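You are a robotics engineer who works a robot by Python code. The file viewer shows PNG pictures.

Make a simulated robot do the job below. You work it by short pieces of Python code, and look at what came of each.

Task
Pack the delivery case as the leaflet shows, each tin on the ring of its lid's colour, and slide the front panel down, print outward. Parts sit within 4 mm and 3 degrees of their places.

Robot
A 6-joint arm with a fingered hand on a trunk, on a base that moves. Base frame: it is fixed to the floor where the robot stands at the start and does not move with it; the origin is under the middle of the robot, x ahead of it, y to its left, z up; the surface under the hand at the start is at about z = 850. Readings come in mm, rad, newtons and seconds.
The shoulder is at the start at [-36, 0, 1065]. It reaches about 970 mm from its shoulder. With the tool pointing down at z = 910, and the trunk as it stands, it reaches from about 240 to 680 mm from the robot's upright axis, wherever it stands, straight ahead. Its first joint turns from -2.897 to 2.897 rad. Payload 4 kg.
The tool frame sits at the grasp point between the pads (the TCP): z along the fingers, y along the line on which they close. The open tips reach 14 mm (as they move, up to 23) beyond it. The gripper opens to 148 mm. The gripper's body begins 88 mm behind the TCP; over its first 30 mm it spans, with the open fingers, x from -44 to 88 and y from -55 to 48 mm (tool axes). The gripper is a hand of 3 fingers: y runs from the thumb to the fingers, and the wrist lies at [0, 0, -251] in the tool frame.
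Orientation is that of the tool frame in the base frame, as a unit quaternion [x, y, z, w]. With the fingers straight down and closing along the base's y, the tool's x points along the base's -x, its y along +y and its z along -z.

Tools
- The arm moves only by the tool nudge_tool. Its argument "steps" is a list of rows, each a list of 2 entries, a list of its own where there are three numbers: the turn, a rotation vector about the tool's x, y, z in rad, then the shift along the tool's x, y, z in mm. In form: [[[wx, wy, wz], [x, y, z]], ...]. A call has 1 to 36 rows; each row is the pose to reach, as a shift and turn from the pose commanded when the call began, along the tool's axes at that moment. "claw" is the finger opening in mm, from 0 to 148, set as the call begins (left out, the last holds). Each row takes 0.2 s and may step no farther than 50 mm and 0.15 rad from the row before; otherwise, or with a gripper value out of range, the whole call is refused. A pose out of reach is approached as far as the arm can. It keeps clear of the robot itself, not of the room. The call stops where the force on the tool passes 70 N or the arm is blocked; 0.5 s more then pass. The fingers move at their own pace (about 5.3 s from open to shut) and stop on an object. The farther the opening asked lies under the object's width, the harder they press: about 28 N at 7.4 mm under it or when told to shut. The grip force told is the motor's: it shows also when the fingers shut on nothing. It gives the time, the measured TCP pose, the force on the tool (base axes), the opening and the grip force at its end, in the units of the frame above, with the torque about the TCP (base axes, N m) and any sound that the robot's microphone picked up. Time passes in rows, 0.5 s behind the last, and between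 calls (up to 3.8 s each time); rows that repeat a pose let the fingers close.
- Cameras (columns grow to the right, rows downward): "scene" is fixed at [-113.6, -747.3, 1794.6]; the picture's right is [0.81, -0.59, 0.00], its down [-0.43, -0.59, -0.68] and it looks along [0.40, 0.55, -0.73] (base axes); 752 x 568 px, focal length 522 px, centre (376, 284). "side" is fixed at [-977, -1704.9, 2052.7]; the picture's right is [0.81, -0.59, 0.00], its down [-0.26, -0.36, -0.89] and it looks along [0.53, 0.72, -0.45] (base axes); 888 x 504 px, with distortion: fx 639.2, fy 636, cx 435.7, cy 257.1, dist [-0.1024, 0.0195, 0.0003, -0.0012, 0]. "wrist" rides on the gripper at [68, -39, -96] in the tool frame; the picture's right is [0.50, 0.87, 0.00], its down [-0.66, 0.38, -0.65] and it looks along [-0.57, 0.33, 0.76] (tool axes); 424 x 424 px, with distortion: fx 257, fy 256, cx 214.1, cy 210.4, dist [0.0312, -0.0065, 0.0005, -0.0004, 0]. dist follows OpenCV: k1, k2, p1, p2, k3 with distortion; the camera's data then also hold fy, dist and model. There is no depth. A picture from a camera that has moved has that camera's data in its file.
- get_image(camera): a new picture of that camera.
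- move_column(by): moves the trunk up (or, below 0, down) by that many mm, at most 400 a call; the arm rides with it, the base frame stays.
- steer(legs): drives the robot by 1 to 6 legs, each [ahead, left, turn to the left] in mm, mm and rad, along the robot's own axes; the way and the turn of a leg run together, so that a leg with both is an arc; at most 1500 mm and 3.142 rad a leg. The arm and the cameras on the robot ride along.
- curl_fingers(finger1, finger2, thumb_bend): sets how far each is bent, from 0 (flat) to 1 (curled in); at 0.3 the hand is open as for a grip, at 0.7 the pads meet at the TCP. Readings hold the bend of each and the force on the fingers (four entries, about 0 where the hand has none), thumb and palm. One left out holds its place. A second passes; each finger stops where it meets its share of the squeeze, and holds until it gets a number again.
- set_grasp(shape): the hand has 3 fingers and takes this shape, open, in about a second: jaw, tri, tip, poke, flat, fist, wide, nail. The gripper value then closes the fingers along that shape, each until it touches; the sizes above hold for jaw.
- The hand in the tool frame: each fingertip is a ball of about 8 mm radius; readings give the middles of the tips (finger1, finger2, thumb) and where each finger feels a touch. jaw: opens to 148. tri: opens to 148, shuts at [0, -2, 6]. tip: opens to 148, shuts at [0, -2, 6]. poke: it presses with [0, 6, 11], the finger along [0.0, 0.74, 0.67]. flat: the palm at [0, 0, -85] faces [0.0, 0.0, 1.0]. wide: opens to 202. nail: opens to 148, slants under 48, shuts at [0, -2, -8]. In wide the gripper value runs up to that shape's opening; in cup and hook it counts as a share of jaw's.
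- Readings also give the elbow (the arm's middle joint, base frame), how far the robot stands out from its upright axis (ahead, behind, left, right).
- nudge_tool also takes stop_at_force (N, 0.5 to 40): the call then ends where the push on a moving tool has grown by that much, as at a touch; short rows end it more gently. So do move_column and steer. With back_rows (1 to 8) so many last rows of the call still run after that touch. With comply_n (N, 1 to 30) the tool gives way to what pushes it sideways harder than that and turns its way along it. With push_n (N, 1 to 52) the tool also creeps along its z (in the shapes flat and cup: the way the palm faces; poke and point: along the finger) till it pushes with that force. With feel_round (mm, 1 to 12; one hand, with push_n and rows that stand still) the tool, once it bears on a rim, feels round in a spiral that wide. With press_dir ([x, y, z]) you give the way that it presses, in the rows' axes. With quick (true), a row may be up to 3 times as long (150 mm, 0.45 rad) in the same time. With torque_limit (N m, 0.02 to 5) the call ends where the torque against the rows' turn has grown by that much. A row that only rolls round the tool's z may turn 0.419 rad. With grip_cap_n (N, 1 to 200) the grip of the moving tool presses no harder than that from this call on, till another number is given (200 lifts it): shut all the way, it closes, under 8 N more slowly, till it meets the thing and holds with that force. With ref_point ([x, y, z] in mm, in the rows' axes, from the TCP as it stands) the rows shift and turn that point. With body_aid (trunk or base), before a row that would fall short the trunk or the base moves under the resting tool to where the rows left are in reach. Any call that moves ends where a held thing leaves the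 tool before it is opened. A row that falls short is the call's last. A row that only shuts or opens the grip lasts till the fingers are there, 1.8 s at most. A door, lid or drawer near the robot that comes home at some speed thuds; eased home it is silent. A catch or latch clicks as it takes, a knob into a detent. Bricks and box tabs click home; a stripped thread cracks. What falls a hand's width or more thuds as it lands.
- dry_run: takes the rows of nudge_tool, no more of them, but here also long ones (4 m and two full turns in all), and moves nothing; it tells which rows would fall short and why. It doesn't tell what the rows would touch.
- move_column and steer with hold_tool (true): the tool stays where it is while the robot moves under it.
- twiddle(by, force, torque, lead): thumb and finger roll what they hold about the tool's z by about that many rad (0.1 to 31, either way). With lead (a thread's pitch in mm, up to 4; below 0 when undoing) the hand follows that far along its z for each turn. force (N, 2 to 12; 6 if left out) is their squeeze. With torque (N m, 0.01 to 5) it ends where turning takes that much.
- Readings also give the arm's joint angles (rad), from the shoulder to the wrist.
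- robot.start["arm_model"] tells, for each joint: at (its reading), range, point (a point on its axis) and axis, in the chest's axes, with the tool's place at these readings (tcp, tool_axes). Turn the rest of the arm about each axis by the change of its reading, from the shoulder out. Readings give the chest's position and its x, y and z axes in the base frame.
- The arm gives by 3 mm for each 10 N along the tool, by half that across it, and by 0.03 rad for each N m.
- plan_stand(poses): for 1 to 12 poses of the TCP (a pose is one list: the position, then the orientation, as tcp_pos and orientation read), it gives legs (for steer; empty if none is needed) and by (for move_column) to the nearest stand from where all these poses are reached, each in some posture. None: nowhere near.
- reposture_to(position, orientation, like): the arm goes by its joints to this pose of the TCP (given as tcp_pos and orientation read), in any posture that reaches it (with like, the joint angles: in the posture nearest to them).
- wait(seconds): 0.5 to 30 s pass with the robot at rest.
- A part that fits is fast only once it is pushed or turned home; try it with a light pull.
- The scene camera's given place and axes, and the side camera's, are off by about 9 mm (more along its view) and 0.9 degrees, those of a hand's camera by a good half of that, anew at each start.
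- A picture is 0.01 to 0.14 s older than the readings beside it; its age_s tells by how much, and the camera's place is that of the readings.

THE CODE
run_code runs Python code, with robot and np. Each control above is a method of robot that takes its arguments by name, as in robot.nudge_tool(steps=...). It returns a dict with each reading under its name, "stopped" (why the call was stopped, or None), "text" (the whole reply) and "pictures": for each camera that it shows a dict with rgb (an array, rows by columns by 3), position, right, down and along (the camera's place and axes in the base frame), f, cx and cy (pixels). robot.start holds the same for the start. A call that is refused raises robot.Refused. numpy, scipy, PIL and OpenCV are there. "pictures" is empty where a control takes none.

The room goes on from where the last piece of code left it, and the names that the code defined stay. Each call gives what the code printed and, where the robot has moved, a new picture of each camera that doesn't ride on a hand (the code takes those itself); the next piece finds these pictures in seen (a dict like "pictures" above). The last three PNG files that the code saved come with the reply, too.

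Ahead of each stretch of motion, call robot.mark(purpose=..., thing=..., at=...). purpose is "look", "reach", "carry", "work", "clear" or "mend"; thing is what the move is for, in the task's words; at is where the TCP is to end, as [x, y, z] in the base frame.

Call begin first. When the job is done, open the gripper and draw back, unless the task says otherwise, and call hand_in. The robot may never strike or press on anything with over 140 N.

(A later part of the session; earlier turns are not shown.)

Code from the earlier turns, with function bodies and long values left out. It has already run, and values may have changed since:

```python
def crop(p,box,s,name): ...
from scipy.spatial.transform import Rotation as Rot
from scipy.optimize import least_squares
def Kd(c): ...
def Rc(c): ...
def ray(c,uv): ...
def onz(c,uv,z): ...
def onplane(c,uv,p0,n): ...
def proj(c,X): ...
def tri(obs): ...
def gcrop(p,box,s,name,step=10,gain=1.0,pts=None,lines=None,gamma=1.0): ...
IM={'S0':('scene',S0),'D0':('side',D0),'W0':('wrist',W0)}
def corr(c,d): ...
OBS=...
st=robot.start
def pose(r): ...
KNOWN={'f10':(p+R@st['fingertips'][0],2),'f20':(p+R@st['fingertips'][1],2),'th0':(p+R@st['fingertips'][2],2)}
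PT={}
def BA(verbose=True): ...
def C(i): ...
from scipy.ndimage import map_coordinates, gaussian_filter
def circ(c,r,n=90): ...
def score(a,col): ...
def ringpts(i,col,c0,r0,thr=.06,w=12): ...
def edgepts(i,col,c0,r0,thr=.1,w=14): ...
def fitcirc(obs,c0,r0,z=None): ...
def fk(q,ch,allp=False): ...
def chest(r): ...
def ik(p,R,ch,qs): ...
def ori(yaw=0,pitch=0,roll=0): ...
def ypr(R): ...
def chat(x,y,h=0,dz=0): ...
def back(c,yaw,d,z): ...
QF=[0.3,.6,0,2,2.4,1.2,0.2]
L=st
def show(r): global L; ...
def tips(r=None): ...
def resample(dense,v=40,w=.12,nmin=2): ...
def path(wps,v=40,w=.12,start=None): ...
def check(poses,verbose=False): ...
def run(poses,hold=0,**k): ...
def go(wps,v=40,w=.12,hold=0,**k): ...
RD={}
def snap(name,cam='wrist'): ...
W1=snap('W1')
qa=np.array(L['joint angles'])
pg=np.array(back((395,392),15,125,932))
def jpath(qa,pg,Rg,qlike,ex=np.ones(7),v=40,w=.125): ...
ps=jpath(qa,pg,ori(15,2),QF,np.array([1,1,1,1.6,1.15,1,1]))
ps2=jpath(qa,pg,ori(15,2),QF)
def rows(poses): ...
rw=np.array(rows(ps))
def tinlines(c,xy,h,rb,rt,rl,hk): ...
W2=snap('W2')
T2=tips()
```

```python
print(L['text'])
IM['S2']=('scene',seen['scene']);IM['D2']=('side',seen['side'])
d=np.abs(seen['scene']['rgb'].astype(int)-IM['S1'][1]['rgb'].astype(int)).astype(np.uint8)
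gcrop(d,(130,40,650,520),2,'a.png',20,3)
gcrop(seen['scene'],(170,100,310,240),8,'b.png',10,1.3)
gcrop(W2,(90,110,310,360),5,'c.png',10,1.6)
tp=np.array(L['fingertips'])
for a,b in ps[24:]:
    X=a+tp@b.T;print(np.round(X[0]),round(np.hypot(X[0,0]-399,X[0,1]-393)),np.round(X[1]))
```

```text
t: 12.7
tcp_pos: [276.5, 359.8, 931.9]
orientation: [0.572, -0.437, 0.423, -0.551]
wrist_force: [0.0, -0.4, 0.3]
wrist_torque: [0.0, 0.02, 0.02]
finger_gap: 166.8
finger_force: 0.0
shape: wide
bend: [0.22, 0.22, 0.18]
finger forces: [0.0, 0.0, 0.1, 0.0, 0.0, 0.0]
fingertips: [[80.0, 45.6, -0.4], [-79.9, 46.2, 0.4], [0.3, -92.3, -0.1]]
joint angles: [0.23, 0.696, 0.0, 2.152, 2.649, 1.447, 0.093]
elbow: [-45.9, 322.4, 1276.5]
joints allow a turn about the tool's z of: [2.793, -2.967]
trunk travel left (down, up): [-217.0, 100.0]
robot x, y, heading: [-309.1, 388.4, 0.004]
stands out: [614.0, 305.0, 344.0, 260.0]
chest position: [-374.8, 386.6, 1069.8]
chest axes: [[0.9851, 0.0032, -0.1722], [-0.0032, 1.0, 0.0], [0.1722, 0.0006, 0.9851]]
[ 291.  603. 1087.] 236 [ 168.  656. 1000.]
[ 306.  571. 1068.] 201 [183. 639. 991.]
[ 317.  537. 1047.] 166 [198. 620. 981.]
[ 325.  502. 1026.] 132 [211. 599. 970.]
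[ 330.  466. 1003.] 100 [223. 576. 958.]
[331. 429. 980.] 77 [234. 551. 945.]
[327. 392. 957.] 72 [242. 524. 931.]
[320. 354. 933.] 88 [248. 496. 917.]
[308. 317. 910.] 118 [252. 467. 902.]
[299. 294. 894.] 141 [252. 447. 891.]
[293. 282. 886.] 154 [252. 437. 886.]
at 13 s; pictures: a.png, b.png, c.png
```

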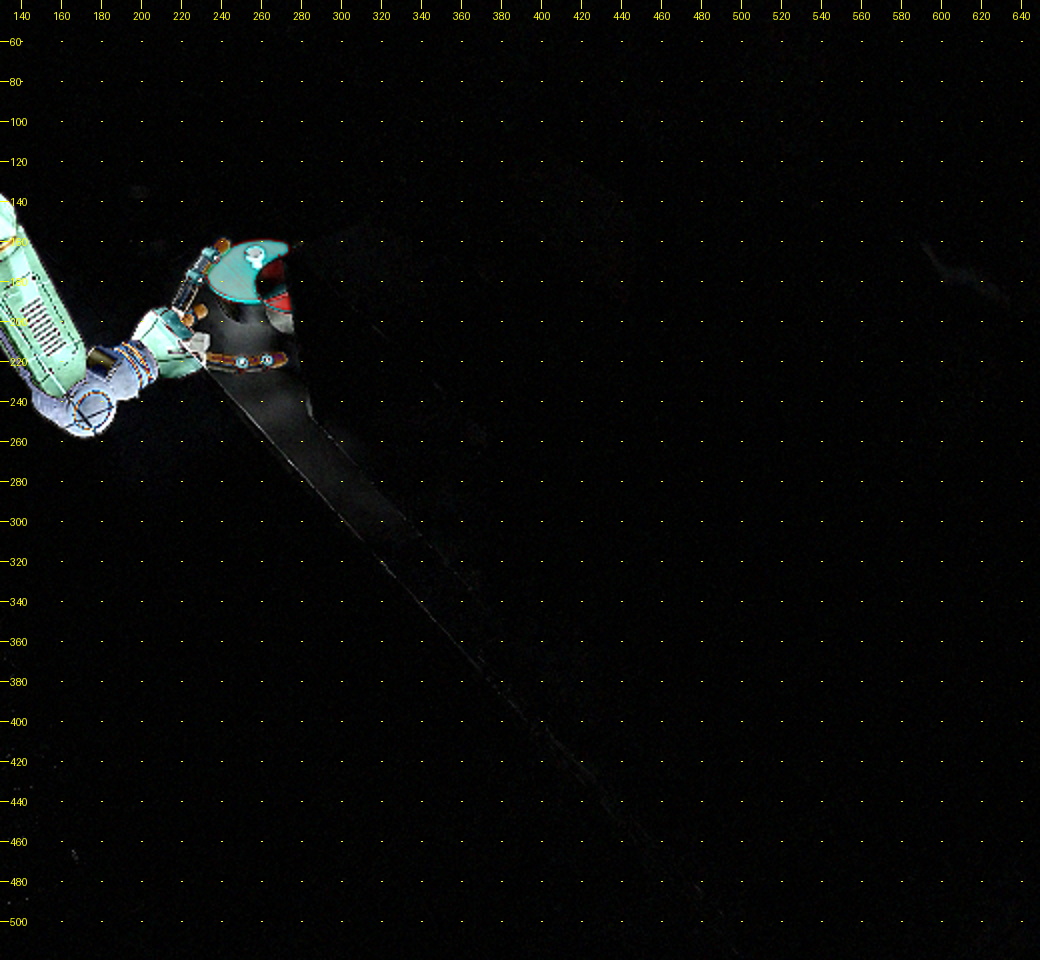

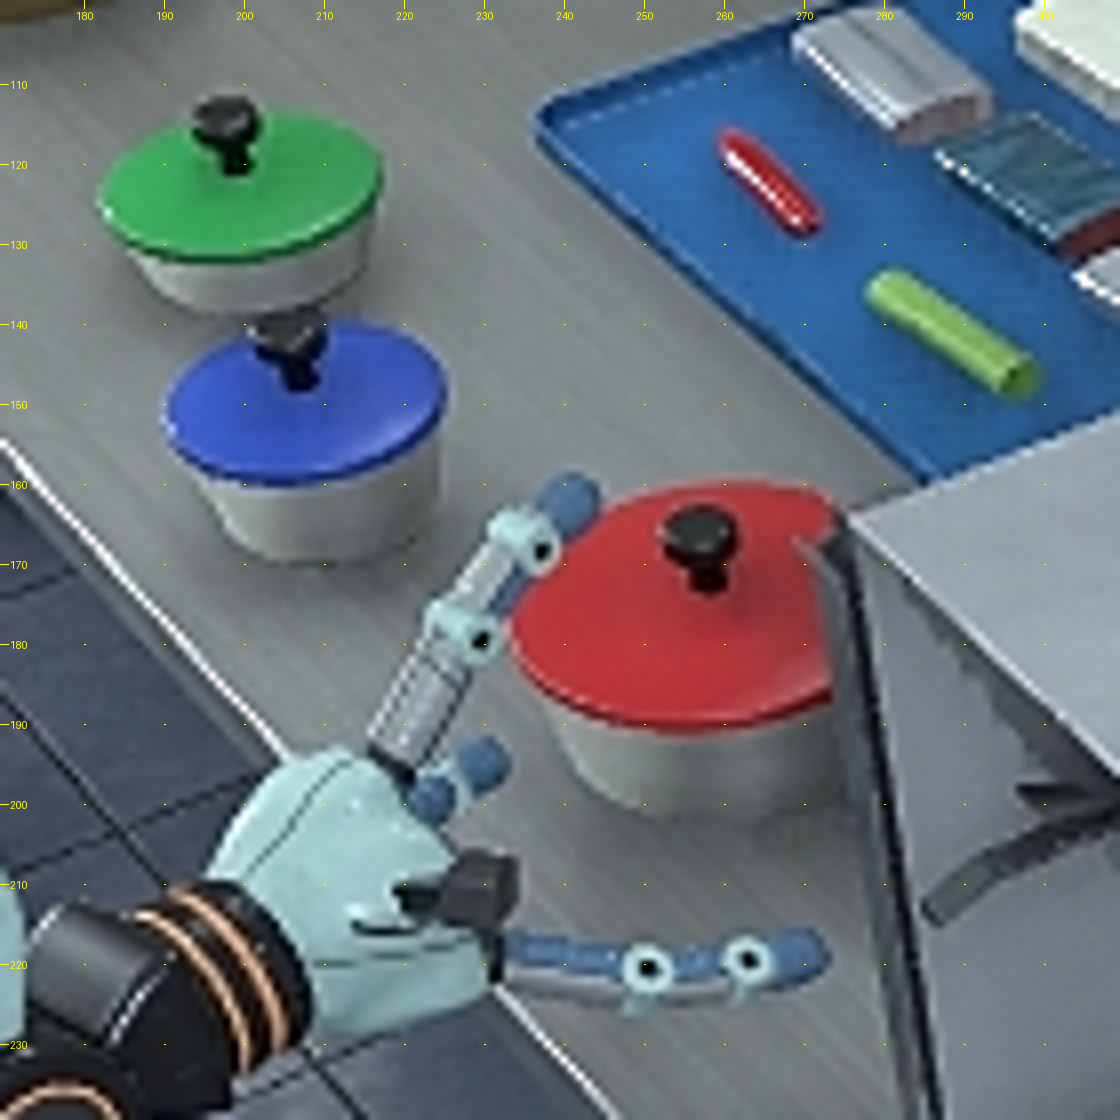

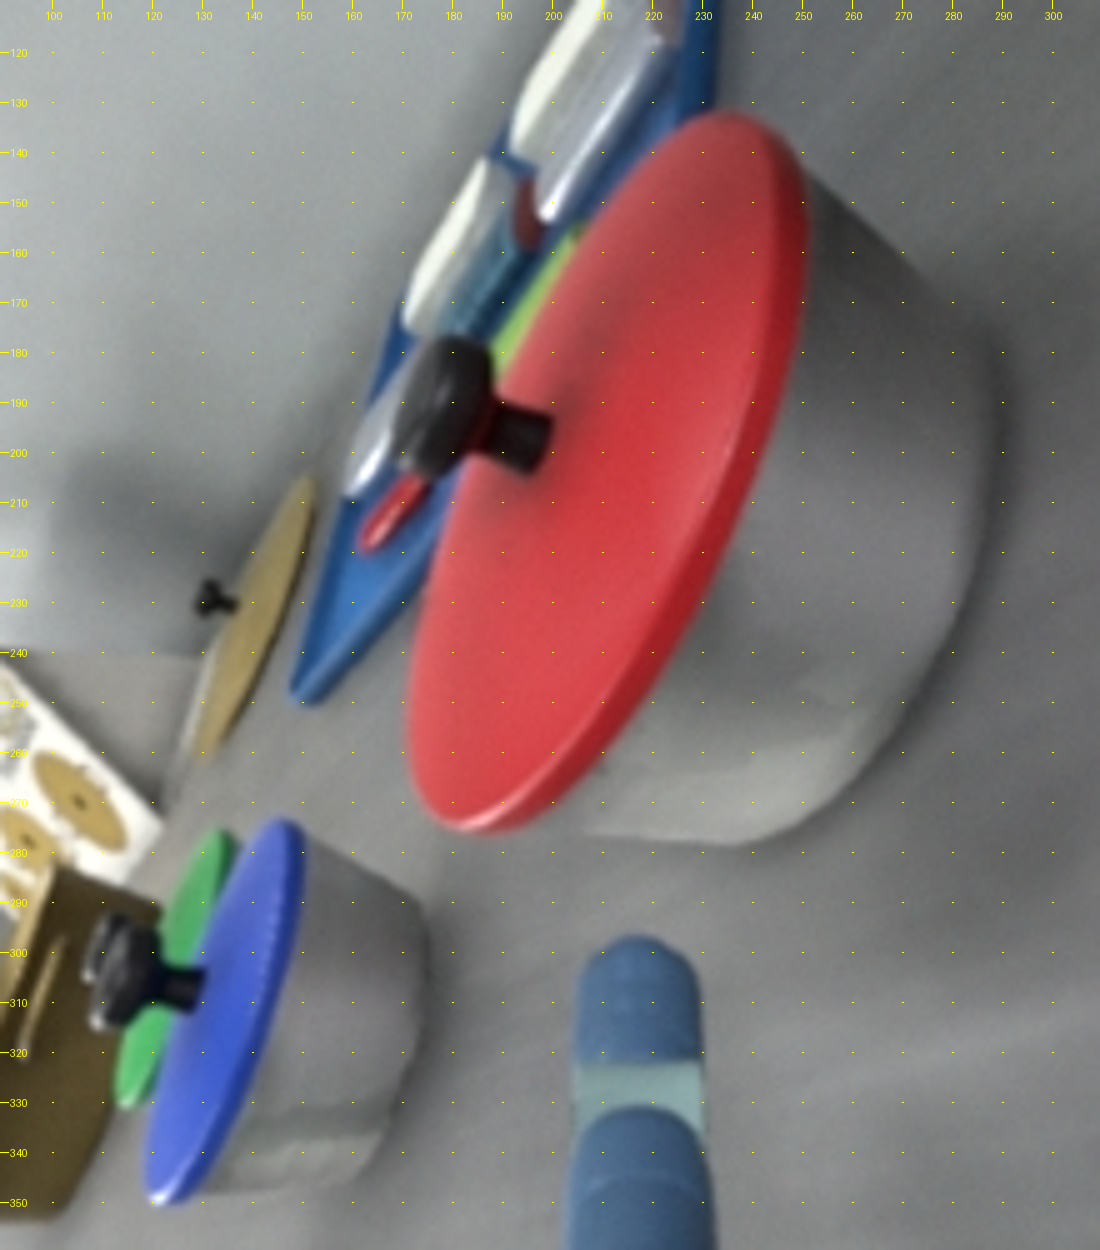

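```python
OBS['redknob2']={'S2':(256.7,165.7),'W2':(174.3,189.6)}
OBS['blueknob']['W2']=(111.5,303.7)
OBS['potknob']={'W1':(233.3,321.3),'W2':(129.6,229)}
OBS['white2']['W2']=(202,120.5);OBS['white1']['W2']=(178.3,157.8)
OBS['th2']={'S2':(241,161.8)};KNOWN['th2']=(T2[2],1.5)
OBS['f12']={'S2':(269.8,218.8)};KNOWN['f12']=(T2[0],1.5)
OBS['f22']={'S2':(230,194.6),'W2':(217,307.5)};KNOWN['f22']=(T2[1],1.5)
OBS['panelBL']={'W0':(192,239.5),'W1':(25.3,256),'W2':(267,42.5)}
BA()
def tl(c,xy,prof,z0=850): return [proj(c,circ((xy[0],xy[1],z0+z),r)) for r,z in prof]
PR=[(57,0),(68,49),(71,49),(71,54),(5,60),(13,78),(10,82)]
PB=[(41,0),(49,43),(52,43),(52,48),(5,54),(13,72),(10,76)]
gcrop(W2,(90,110,310,360),5,'c.png',10,1.6,lines=tl(C('W2'),PT['redknob2'],PR)+tl(C('W2'),PT['blueknob'],PB))
gcrop(seen['scene'],(170,100,310,240),8,'b.png',10,1.3,lines=tl(C('S2'),PT['redknob2'],PR)+tl(C('S2'),PT['blueknob'],PB),pts=proj(C('S2'),T2))
```

```text
panelTL [ 665.8  413.  1104.9] {'S0': [0.1, 0.1], 'D0': [-0.2, -0.0], 'W0': [0.0, 0.1]}
panelTR [ 679.9   37.8 1103. ] {'S0': [-0.1, 0.0], 'D0': [0.1, -0.0]}
pknob [ 643.8  222.8 1076.2] {'S0': [0.0, -0.1], 'D0': [-0.1, 0.2], 'W0': [-0.0, 0.0]}
roofBL [ 528.6  195.  1108.8] {'S0': [0.1, -0.4], 'W0': [0.0, -0.3]}
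roofFL [ 295.3  188.8 1108.2] {'S0': [0.1, 0.1], 'D0': [0.4, -0.7], 'W0': [0.1, -0.1]}
roofFR [ 304.5 -176.2 1108.8] {'S0': [0.1, 0.0], 'D0': [-0.1, -0.0]}
roofBR [ 539.1 -167.9 1104.7] {'S0': [0.0, -0.0], 'D0': [-0.0, 0.0]}
baseFR [ 299.8 -185.9  851.7] {'S0': [0.1, -0.1], 'D0': [-0.2, 0.3]}
baseBR [ 538.2 -179.8  851.7] {'S0': [-0.1, 0.1], 'D0': [0.1, -0.2]}
hR_bot [ 398.9  -85.3 1112.5] {'S0': [0.1, 0.0], 'D0': [-0.2, -0.0]}
hL_bot [ 394.4   95.1 1111.9] {'S0': [0.0, 0.0], 'D0': [-0.1, -0.0]}
blueknob [289.  667.4 926.6] {'S0': [-0.5, -0.3], 'D0': [-0.3, -0.1], 'W0': [0.3, 0.1], 'W1': [-0.6, 0.2], 'W2': [0.5, -0.0]}
greenknob [339.4 855.4 910.8] {'S0': [-0.1, 0.4], 'D0': [-0.1, 0.1], 'W1': [-0.1, 0.4]}
redknob [398.1 395.3 929.8] {'D0': [0.2, 0.4], 'W0': [0.2, 0.2], 'W1': [-0.1, -0.0]}
white1 [710.6 773.2 867.6] {'S0': [0.0, 0.1], 'D0': [-0.0, 0.1], 'W0': [-0.3, -0.0], 'W1': [0.1, 0.2], 'W2': [-0.2, 0.2]}
white2 [714.7 632.4 866.8] {'S0': [0.0, 0.1], 'W0': [0.2, -0.3], 'W1': [0.1, 0.2], 'W2': [0.0, -0.2]}
chili [534.1 771.  857.1] {'S0': [0.1, 0.1], 'D0': [-0.0, -0.0], 'W0': [0.1, 0.1], 'W1': [-0.0, -0.0]}
leek [537.8 619.3 862.6] {'S0': [0.0, -0.3], 'W0': [-0.1, -0.2], 'W1': [0.0, -0.1]}
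gring [ 363.  -414.6  879.6] {'S0': [-0.0, 0.0], 'D0': [0.1, -0.0]}
leafTR [ 776.2 -401.9 1113.5] {'S0': [0.0, -0.0], 'D0': [-0.0, 0.0]}
leafTL [ 755.6   17.9 1114.2] {'S0': [0.1, -0.0], 'D0': [-0.1, 0.0]}
leafBR [ 627.1 -409.7  851.4] {'S0': [0.1, -0.1], 'D0': [-0.2, 0.3]}
leafFoot [ 818.1 -400.4  851.4] {'S0': [-0.1, -0.1], 'D0': [0.1, 0.2]}
shFR [ 271.1 -594.1  873.9] {'S0': [-0.3, 0.0], 'D0': [0.5, -0.1]}
shBR [ 480.9 -581.5  877.1] {'S0': [0.0, -0.0], 'D0': [-0.0, 0.0]}
shBL [ 459.8 -231.2  876.6] {'S0': [-0.2, 0.0], 'D0': [0.3, -0.0]}
shFL [ 250.4 -241.7  872. ] {'S0': [0.0, 0.0], 'D0': [-0.1, -0.0]}
th0 [ 245.2  161.6 1246.5] {'S0': [0.1, 0.2], 'D0': [0.1, -0.7]}
f10 [ 173.9  284.8 1246.6] {'S0': [0.1, -0.1]}
f20 [ 316.8  287.2 1246.1] {'S0': [-0.2, 0.0], 'W0': [-0.1, 0.0]}
redknob2 [352.7 454.8 932.5] {'W2': [0.0, -0.0], 'S2': [-0.1, -0.1]}
potknob [ 637.7 1123.2  892.4] {'W1': [0.0, -0.1], 'W2': [-0.0, -0.1]}
th2 [ 278.8  361.4 1024.9] {'S2': [0.3, 0.2]}
f12 [295.4 281.6 886.1] {'S2': [-0.1, -0.2]}
f22 [253.6 436.7 885.3] {'W2': [-0.1, -0.1], 'S2': [0.0, 0.2]}
panelBL [670.4 413.5 855.1] {'W0': [-0.3, -0.4], 'W1': [0.1, 0.3], 'W2': [-0.1, 0.1]}
{'scene': [0.0061, -0.0062, 0.0089, 4.0092, 0.087, 10.2669], 'side': [0.0046, 0.0032, -0.0018, 6.1316, -3.6236, -9.7592], 'wrist': [0.0045, 0.0033, 0.0061, -0.5287, -4.868, 0.2081]} 20.086945739280758
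at 13 s; pictures: c.png, b.png
```

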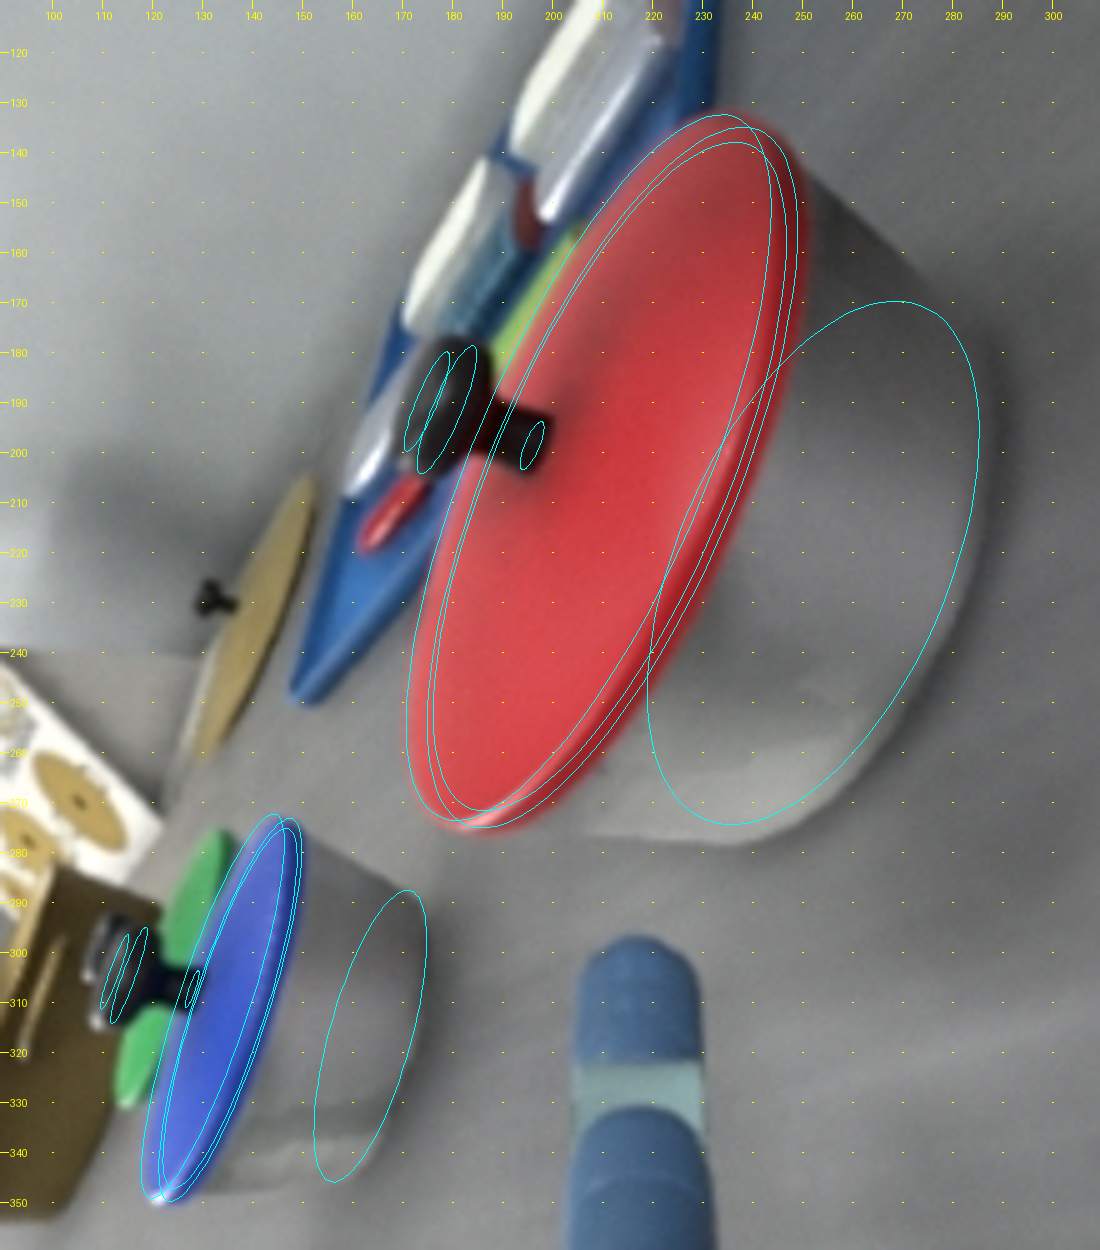

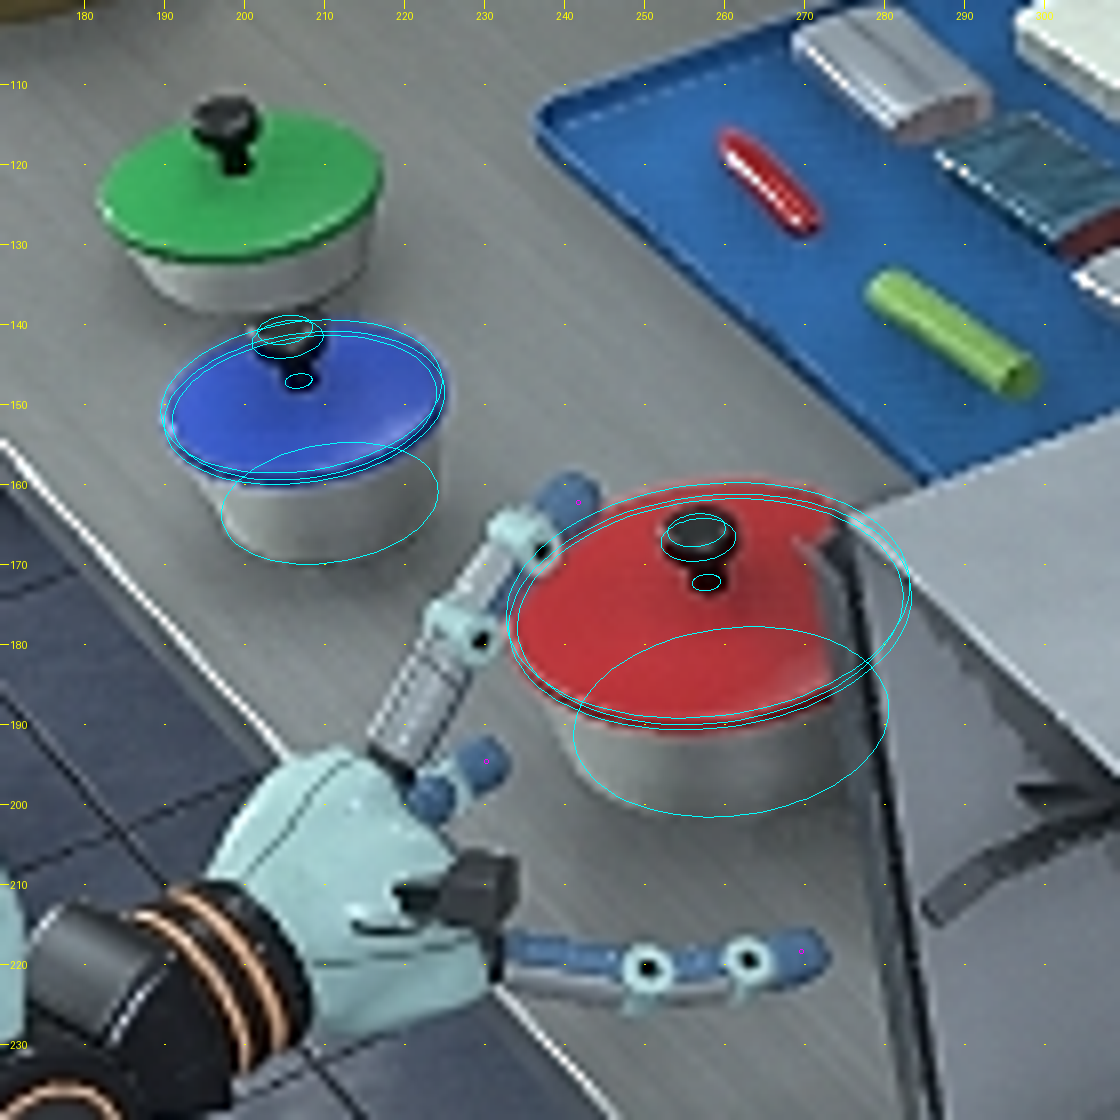

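```python
cR=PT['redknob2'][:2].copy()
g=back(cR,32,5,922.5)
robot.mark(purpose='reach',thing='red tin',at=list(map(float,g)))
ps=path([(back(cR,32,78,925),ori(32,1)),(back(cR,32,40,922.5),ori(32,1)),(g,ori(32,1))],v=22,w=.07)
tp=np.array(L['fingertips'])
print([np.round(np.linalg.norm((a+tp@b.T)[:2,:2]-cR,axis=1)).tolist() for a,b in ps]);check(ps)
show(robot.curl_fingers(thumb_bend=0.55))
```

```text
[[178.0, 101.0], [170.0, 103.0], [157.0, 107.0], [143.0, 110.0], [125.0, 113.0], [105.0, 107.0], [93.0, 94.0], [85.0, 84.0], [81.0, 81.0], [80.0, 80.0]]
rows 10 ikerr 0.0 qmin [0.138 0.699 0.    1.81  2.347 1.305 0.098] qmax [0.261 0.815 0.    2.143 2.62  1.445 0.243]
t 13.9 stop None p [276.4 359.7 932. ] ypr [15.11  2.04 -0.13] F [-0.7, -0.1, -0.5] T [0.01, -0.03, 0.03]
 gap 112.6 ff 0.0 fingers bend [0.22, 0.22, 0.33] forces [0.1, 0.0, 0.1, 0.0, 0.1, 0.0] tips [[80.0, 45.6, -0.4], [-79.9, 46.2, 0.4], [-0.7, -52.6, 10.6]]
 q [0.23, 0.696, 0.0, 2.152, 2.649, 1.447, 0.093] base [-309.1, 388.4, 0.004] chest [-374.8, 386.6, 1069.8]
  {'mean force': [-0.06, -0.12, -0.18]}
at 14 s; pictures: scene, side
```

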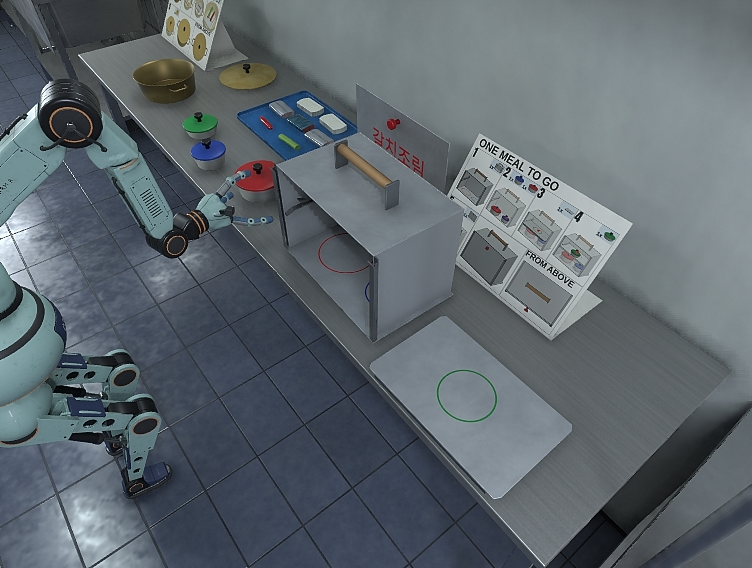

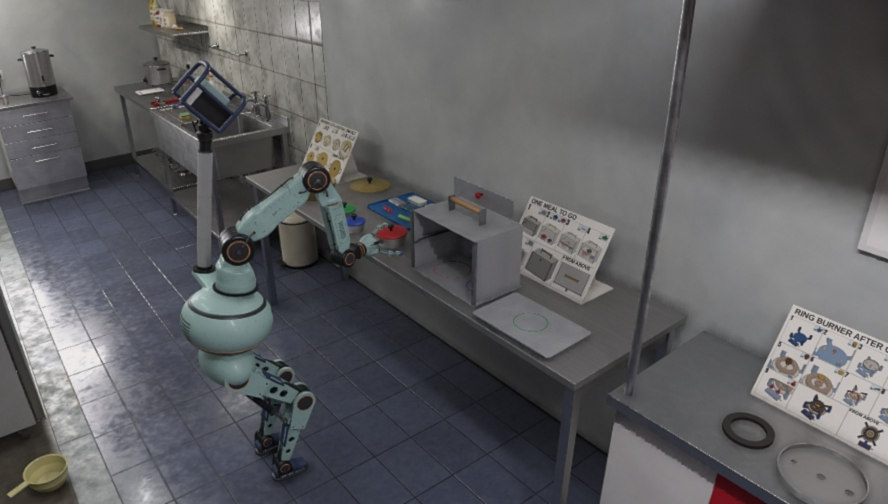

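```python
W3=snap('W3')
p,R=pose(L)
gcrop(W3,(0,0,424,424),2,'a.png',20,1.3,lines=tl(C('W3'),cR,PR),pts=proj(C('W3'),p+np.array([[0,-r,10.6] for r in (52.6,40,30,20)])@R.T))
```

```text
at 14 s; pictures: a.png
```

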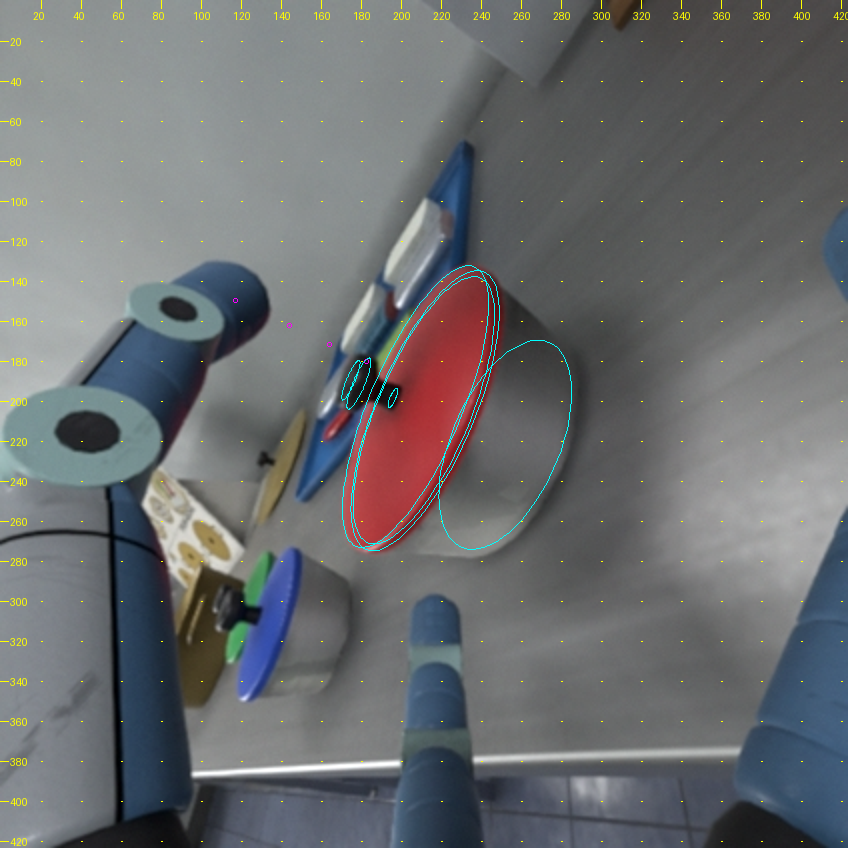

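```python
go([(back(cR,32,78,925),ori(32,1)),(back(cR,32,40,922.5),ori(32,1)),(g,ori(32,1))],v=22,w=.07,grip_cap_n=16)
W4=snap('W4');print(tips())
gcrop(W4,(0,0,424,424),3,'a.png',20,1.3,lines=tl(C('W4'),cR,PR),pts=proj(C('W4'),tips()))
```

```text
rows 10 ikerr 0.0 qmin [0.138 0.699 0.    1.81  2.347 1.305 0.098] qmax [0.261 0.815 0.    2.143 2.619 1.445 0.243]
t 16.4 stop None p [347.2 452.7 922.8] ypr [31.87  1.14  0.39] F [0.0, -0.2, 0.1] T [0.02, -0.03, 0.02]
 gap 96.1 ff 0.0 fingers bend [0.22, 0.22, 0.55] forces [0.0, 0.1, 0.0, 0.0, 0.1, 0.0] tips [[80.0, 45.6, -0.4], [-79.9, 46.2, 0.4], [0.5, -30.4, 2.9]]
 q [0.134, 0.815, 0.0, 1.815, 2.428, 1.306, 0.244] base [-309.1, 388.4, 0.004] chest [-374.8, 386.6, 1069.8]
  {"joints allow a turn about the tool's z of": [2.618, -3.142]}
[[388.158 384.327 876.68 ]
 [304.416 520.548 877.14 ]
 [350.548 453.952 953.132]]
at 16 s; pictures: scene, side, a.png
```

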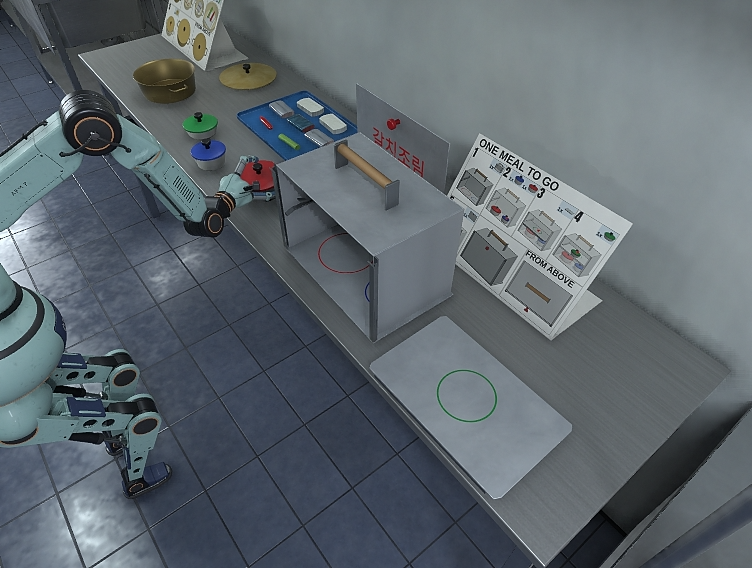

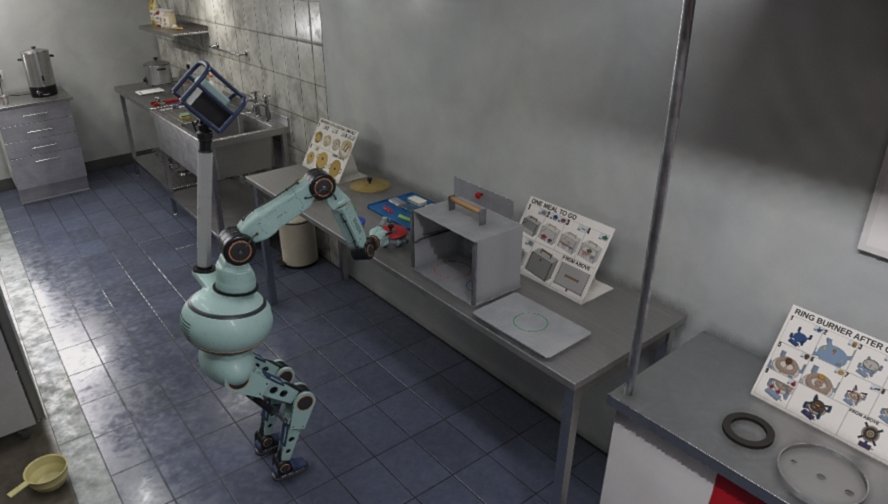

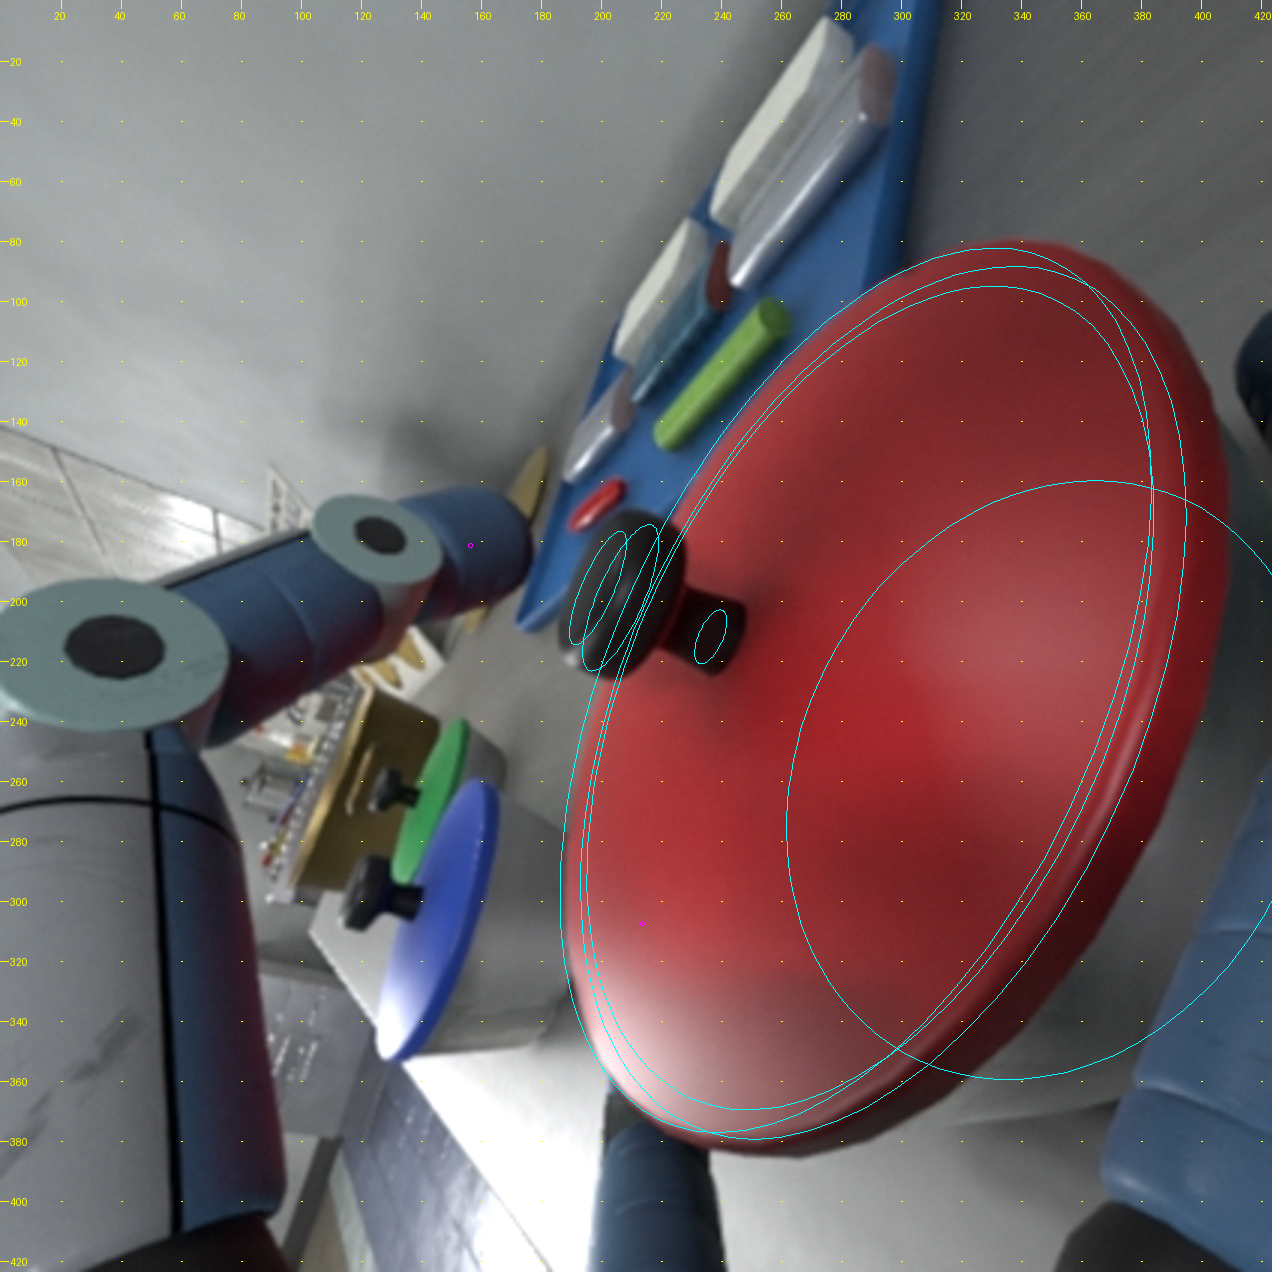

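```python
RD['W0']=st
def intool(i,uv,x):
    p,R=pose(RD[i]);X=onplane(C(i),uv,p+R[:,0]*x,R[:,0]);return R.T@(X-p)
for i,a,b in [('W0',(10,215.5),(22,137.3)),('W3',(43,215),(88,153.5)),('W4',(37.5,215.3),(126.5,178))]:
    A=intool(i,a,11);B=intool(i,b,10.5);T=np.array(RD[i]['fingertips'][2])
    ang=lambda d:round(np.degrees(np.arctan2(d[1],d[2])),1)
    print(i,A,B,T,'L2',np.linalg.norm((B-A)[1:]),ang(B-A),'L3',np.linalg.norm((T-B)[1:]),ang(T-B))
def chroma(a,col):
    a=a.astype(float);R_,G,B=a[...,0],a[...,1],a[...,2]
    return {'r':R_-(G+B)/2,'g':G-(R_+B)/2,'b':B-(R_+G)/2}[col]
from scipy.spatial import ConvexHull
def hull(c,X):
    U=proj(c,X);h=ConvexHull(U);return U[h.vertices],h.equations
def silpts(i,col,X,w=16,n=100,outmax=12,outmin=-14):
    c=C(i);sc=chroma(c['rgb'],col);V,_=hull(c,X);V=np.r_[V,V[:1]];S=np.r_[0,np.cumsum(np.linalg.norm(np.diff(V,axis=0),axis=1))]
    f=lambda s:np.array([np.interp(s%S[-1],S,V[:,0]),np.interp(s%S[-1],S,V[:,1])]);out=[]
    for s in np.linspace(0,S[-1],n,endpoint=False):
        t=f(s+1.5)-f(s-1.5);t/=np.linalg.norm(t);nn=np.array([t[1],-t[0]]);d=np.arange(-w,w,.2);uv=f(s)+d[:,None]*nn
        if uv.min()<0 or uv[:,0].max()>sc.shape[1]-1 or uv[:,1].max()>sc.shape[0]-1: continue
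        v=map_coordinates(sc,[uv[:,1],uv[:,0]],order=1)
        k=np.where(v>18)[0]
        if not len(k) or k[-1]<16 or k[-1]>len(v)-14: continue
        k=k[-1];vi=v[k-16:k-11].mean();vo=v[k+9:k+14].mean()
        if vi<25 or vo>outmax or vo<outmin: continue
        kk=k-16+np.where(v[k-16:k+14]>(vi+vo)/2)[0][-1];out.append(uv[kk]+.1*nn)
    return np.array(out)
def lidX(xy,r,z1,z2): return np.r_[circ((xy[0],xy[1],z1),r,120)[:-1],circ((xy[0],xy[1],z2),r,120)[:-1]]
def sild(c,X,U):
    _,E=hull(c,X);return (U@E[:,:2].T+E[:,2]).max(1)
X=lidX(cR,72,897,904)
sR={'W2':silpts('W2','r',X,8),'W4':silpts('W4','r',X,18),'S2':silpts('S2','r',X,5,50)}
print({k:len(v) for k,v in sR.items()})
s=least_squares(lambda x:np.concatenate([sild(C(i),lidX(x[:2],*x[2:]),U) for i,U in sR.items()]),[*cR,72,897,904],loss='soft_l1',f_scale=.5);print(s.x,np.std(s.fun))
gcrop(W4,(0,0,424,424),3,'a.png',20,1.3,lines=[proj(C('W4'),lidX(s.x[:2],*s.x[2:]))],pts=sR['W4'])
```

```text
W0 [ 11.    -62.821 -46.266] [ 10.5   -75.371 -16.416] [  0.3 -82.9   6.3] L2 32.38042290046149 -22.8 L3 23.93130020184024 -18.3
W3 [ 11.    -57.598 -46.661] [ 10.5   -58.272 -14.81 ] [ -0.7 -52.6  10.6] L2 31.857895863821025 -1.2 L3 26.03534484438973 12.6
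W4 [ 11.    -57.297 -45.375] [ 10.5   -42.198 -16.344] [  0.5 -30.4   2.9] L2 32.72277612147407 27.5 L3 22.57300544951126 31.5
{'W2': 81, 'W4': 72, 'S2': 28}
[351.881 451.265  70.759 898.459 903.945] 2.233772037219479
at 16 s; pictures: a.png
```

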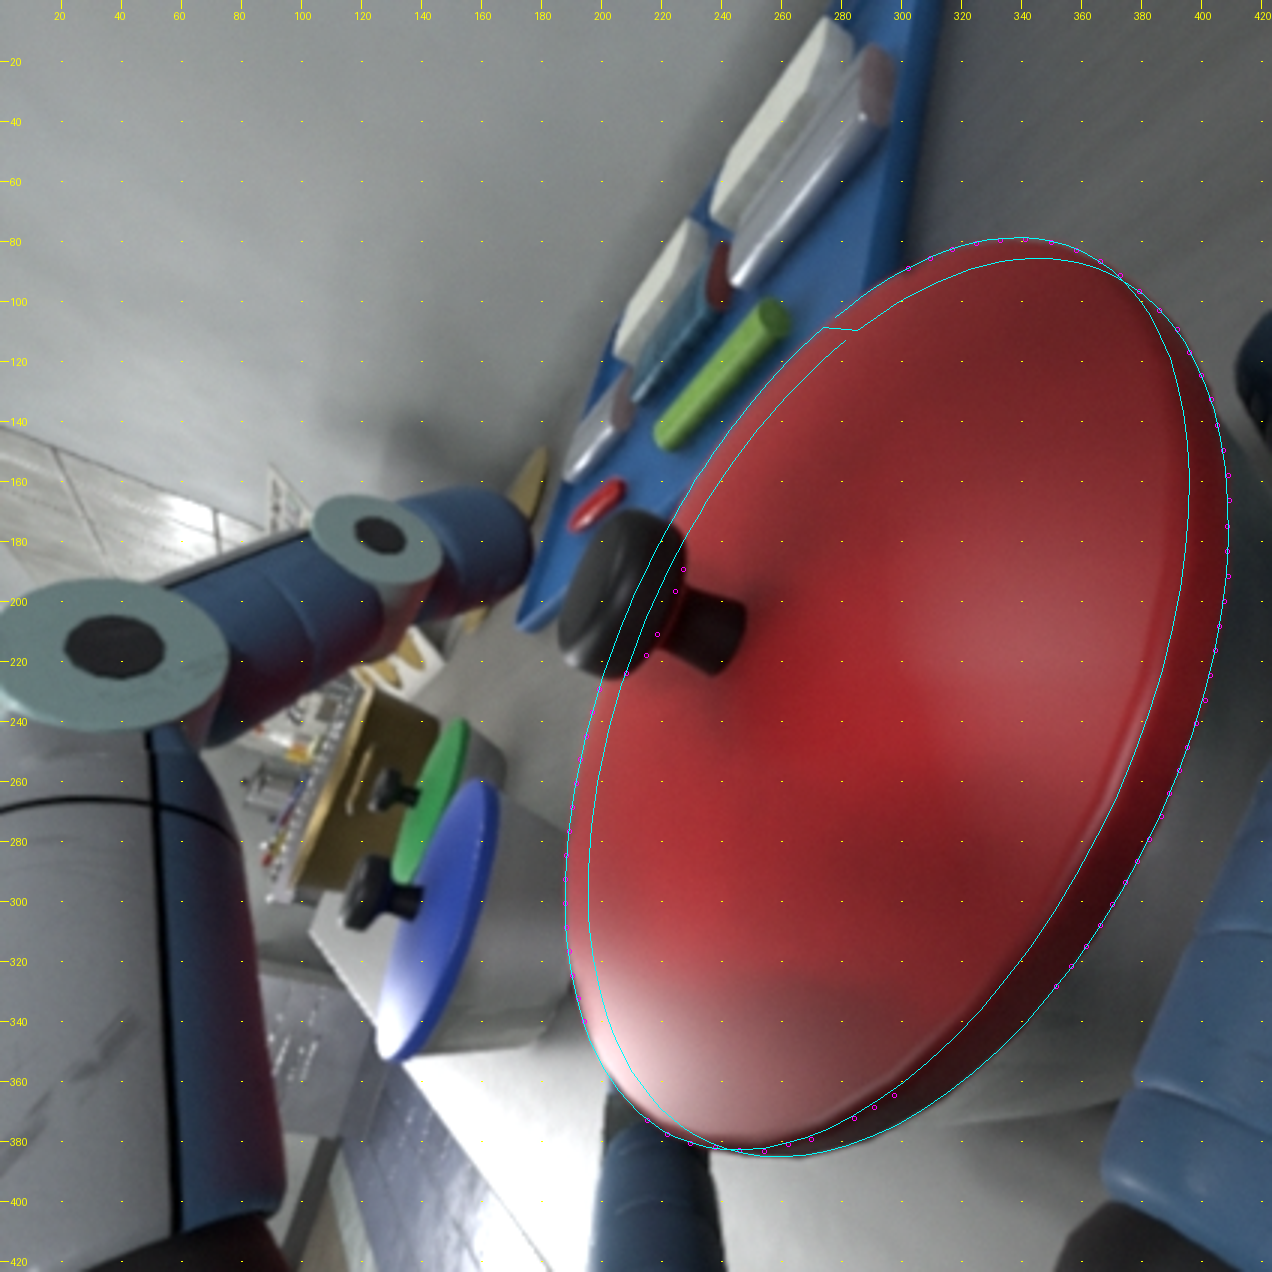

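```python
show(robot.curl_fingers(finger1=0.42,finger2=0.42,thumb_bend=0.72))
W5=snap('W5');print(tips())
gcrop(W5,(0,0,424,424),2,'a.png',20,1.3,lines=[proj(C('W5'),lidX(s.x[:2],*s.x[2:]))],pts=proj(C('W5'),tips()))
```

```text
t 17.6 stop None p [346.9 453.4 922.6] ypr [31.76  0.67  0.37] F [0.7, -0.7, -0.4] T [0.21, -0.19, 0.01]
 gap 80.3 ff 11.3 fingers bend [0.29, 0.3, 0.66] forces [7.6, 7.2, 0.1, 0.0, 9.1, 0.1] tips [[72.3, 41.9, 3.1], [-70.9, 41.2, 3.3], [0.3, -20.2, 8.6]]
 q [0.134, 0.817, 0.0, 1.813, 2.429, 1.314, 0.244] base [-309.1, 388.4, 0.004] chest [-374.9, 386.5, 1069.8]
  {'mean force': [-0.29, -0.48, -0.05], 'touch': [[65.8, 41.0, -4.7], [-64.5, 39.9, -3.2], [-0.5, -13.6, 9.1]]}
[[387.027 393.527 880.202]
 [311.844 515.395 881.822]
 [354.639 457.685 942.696]]
at 18 s; pictures: scene, side, a.png
```

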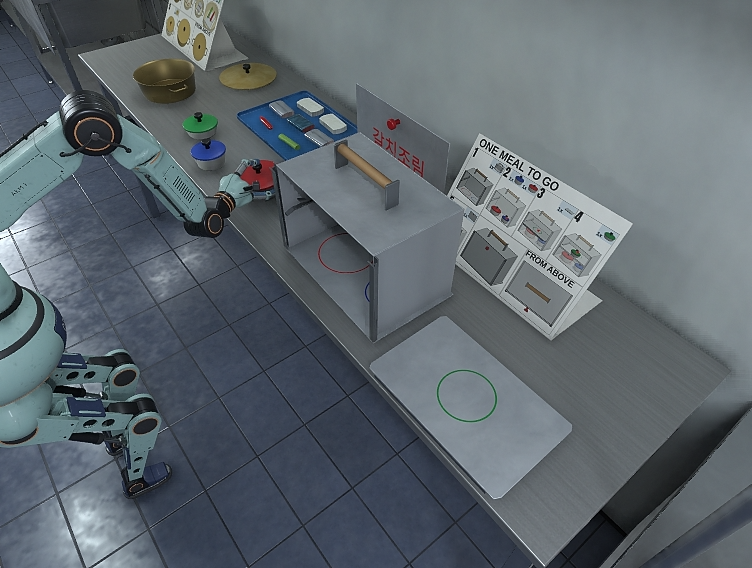

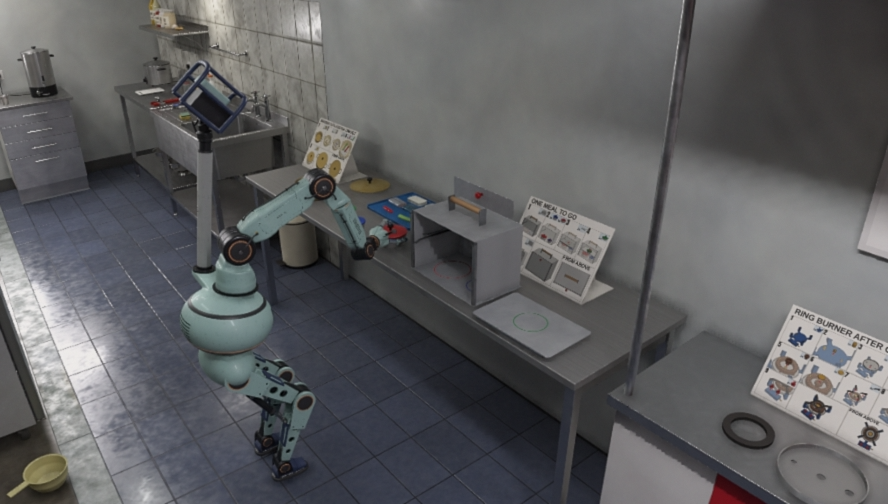

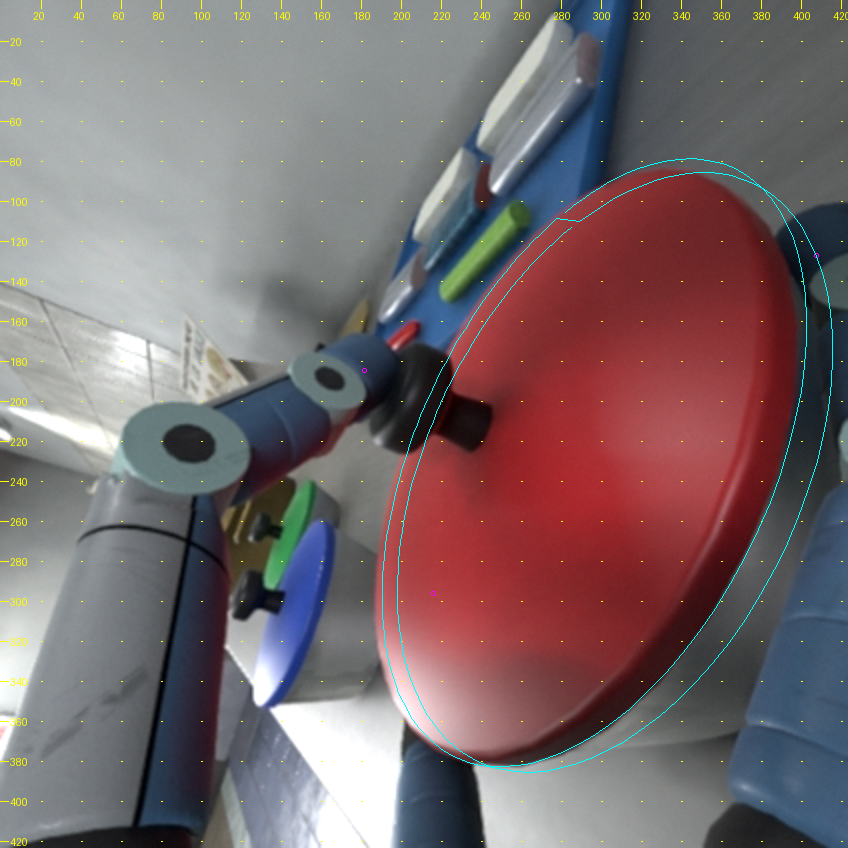

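```python
robot.mark(purpose='carry',thing='red tin',at=[403,85,928])
p,R=pose(L)
go([(p+[0,0,12],ori(31.8,.7)),((300,415,945),ori(27,.7))],v=22,w=.07)
W6=snap('W6')
def tinX(x,prof):
    # x: centre of the lid's lower rim (3), tilt about base x, y (2)
    Rt=Rot.from_rotvec([x[3],x[4],0]).as_matrix()
    return np.concatenate([circ((0,0,z),r,121)[:-1] for r,z in prof])@Rt.T+x[:3]
LIDR=[(70.8,0),(70.8,5.5)]
def fittin(i,col,x0,lid,w=14,tilt=True,more={}):
    x=np.array(x0,float)
    for ww in (w,6):
        U=silpts(i,col,tinX(x,lid),ww,160)
        s=least_squares(lambda x:np.r_[sild(C(i),tinX(x,lid),U),x[3:]*(1 if tilt else 1e5)],x,loss='cauchy',f_scale=.6,x_scale=[1,1,1,.01,.01]);x=s.x
    p,R=pose(RD[i]);print(i,'tin',np.round(x[:3],1),'tilt deg',np.round(np.degrees(x[3:]),2),'in tool',np.round(R.T@(x[:3]-p),1),'up in tool',np.round(R.T@Rot.from_rotvec([x[3],x[4],0]).apply([0,0,1]),3),'res',round(float(np.median(np.abs(s.fun))),2),len(U))
    return x
def guess(i,off): p,R=pose(RD[i]);return np.r_[p+R@off,0,0]
for i in('W4','W5','W6'): x=fittin(i,'r',guess(i,[1,24,5]),LIDR)
gcrop(W6,(0,0,424,424),2,'a.png',20,1.3,lines=[proj(C('W6'),tinX(x,LIDR)),proj(C('W6'),tinX(x,[(14,30)])),proj(C('W6'),tinX(x,[(6,10.5)]))],pts=proj(C('W6'),tips()))
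```

```text
rows 6 ikerr 0.0 qmin [0.134 0.707 0.    1.823 2.428 1.305 0.174] qmax [0.197 0.801 0.    2.027 2.467 1.392 0.244]
t 19.6 stop None p [299.7 414.3 945.1] ypr [27.14  0.96 -0.3 ] F [0.3, 0.2, -6.8] T [0.0, 0.01, 0.0]
 gap 78.6 ff 11.6 fingers bend [0.27, 0.29, 0.69] forces [8.6, 8.6, 0.0, 0.1, 6.2, 0.0] tips [[73.2, 44.2, 0.8], [-71.6, 44.0, 2.7], [0.2, -13.4, 8.1]]
 q [0.199, 0.705, 0.0, 2.025, 2.463, 1.386, 0.173] base [-309.0, 388.4, 0.004] chest [-375.8, 386.0, 1070.4]
  {'touch': [[66.8, 42.6, -5.8], [-66.4, 42.0, -5.5], [-0.1, -8.2, 6.8]], "joints allow a turn about the tool's z of": [2.793, -3.142]}
W4 tin [352.  451.4 898.2] tilt deg [0.03 0.07] in tool [ 3.8 24.5  3.9] up in tool [-0.006 -1.    -0.019] res 0.21 103
W5 tin [351.5 454.8 899.6] tilt deg [-0.48  0.44] in tool [ 1.4 23.   4.9] up in tool [-0.01  -1.    -0.001] res 0.12 107
W6 tin [306.5 414.6 913.5] tilt deg [-2.6   4.56] in tool [ 2.7 31.5  6.7] up in tool [ 0.001 -0.997  0.075] res 0.15 128
at 20 s; pictures: scene, side, a.png
```

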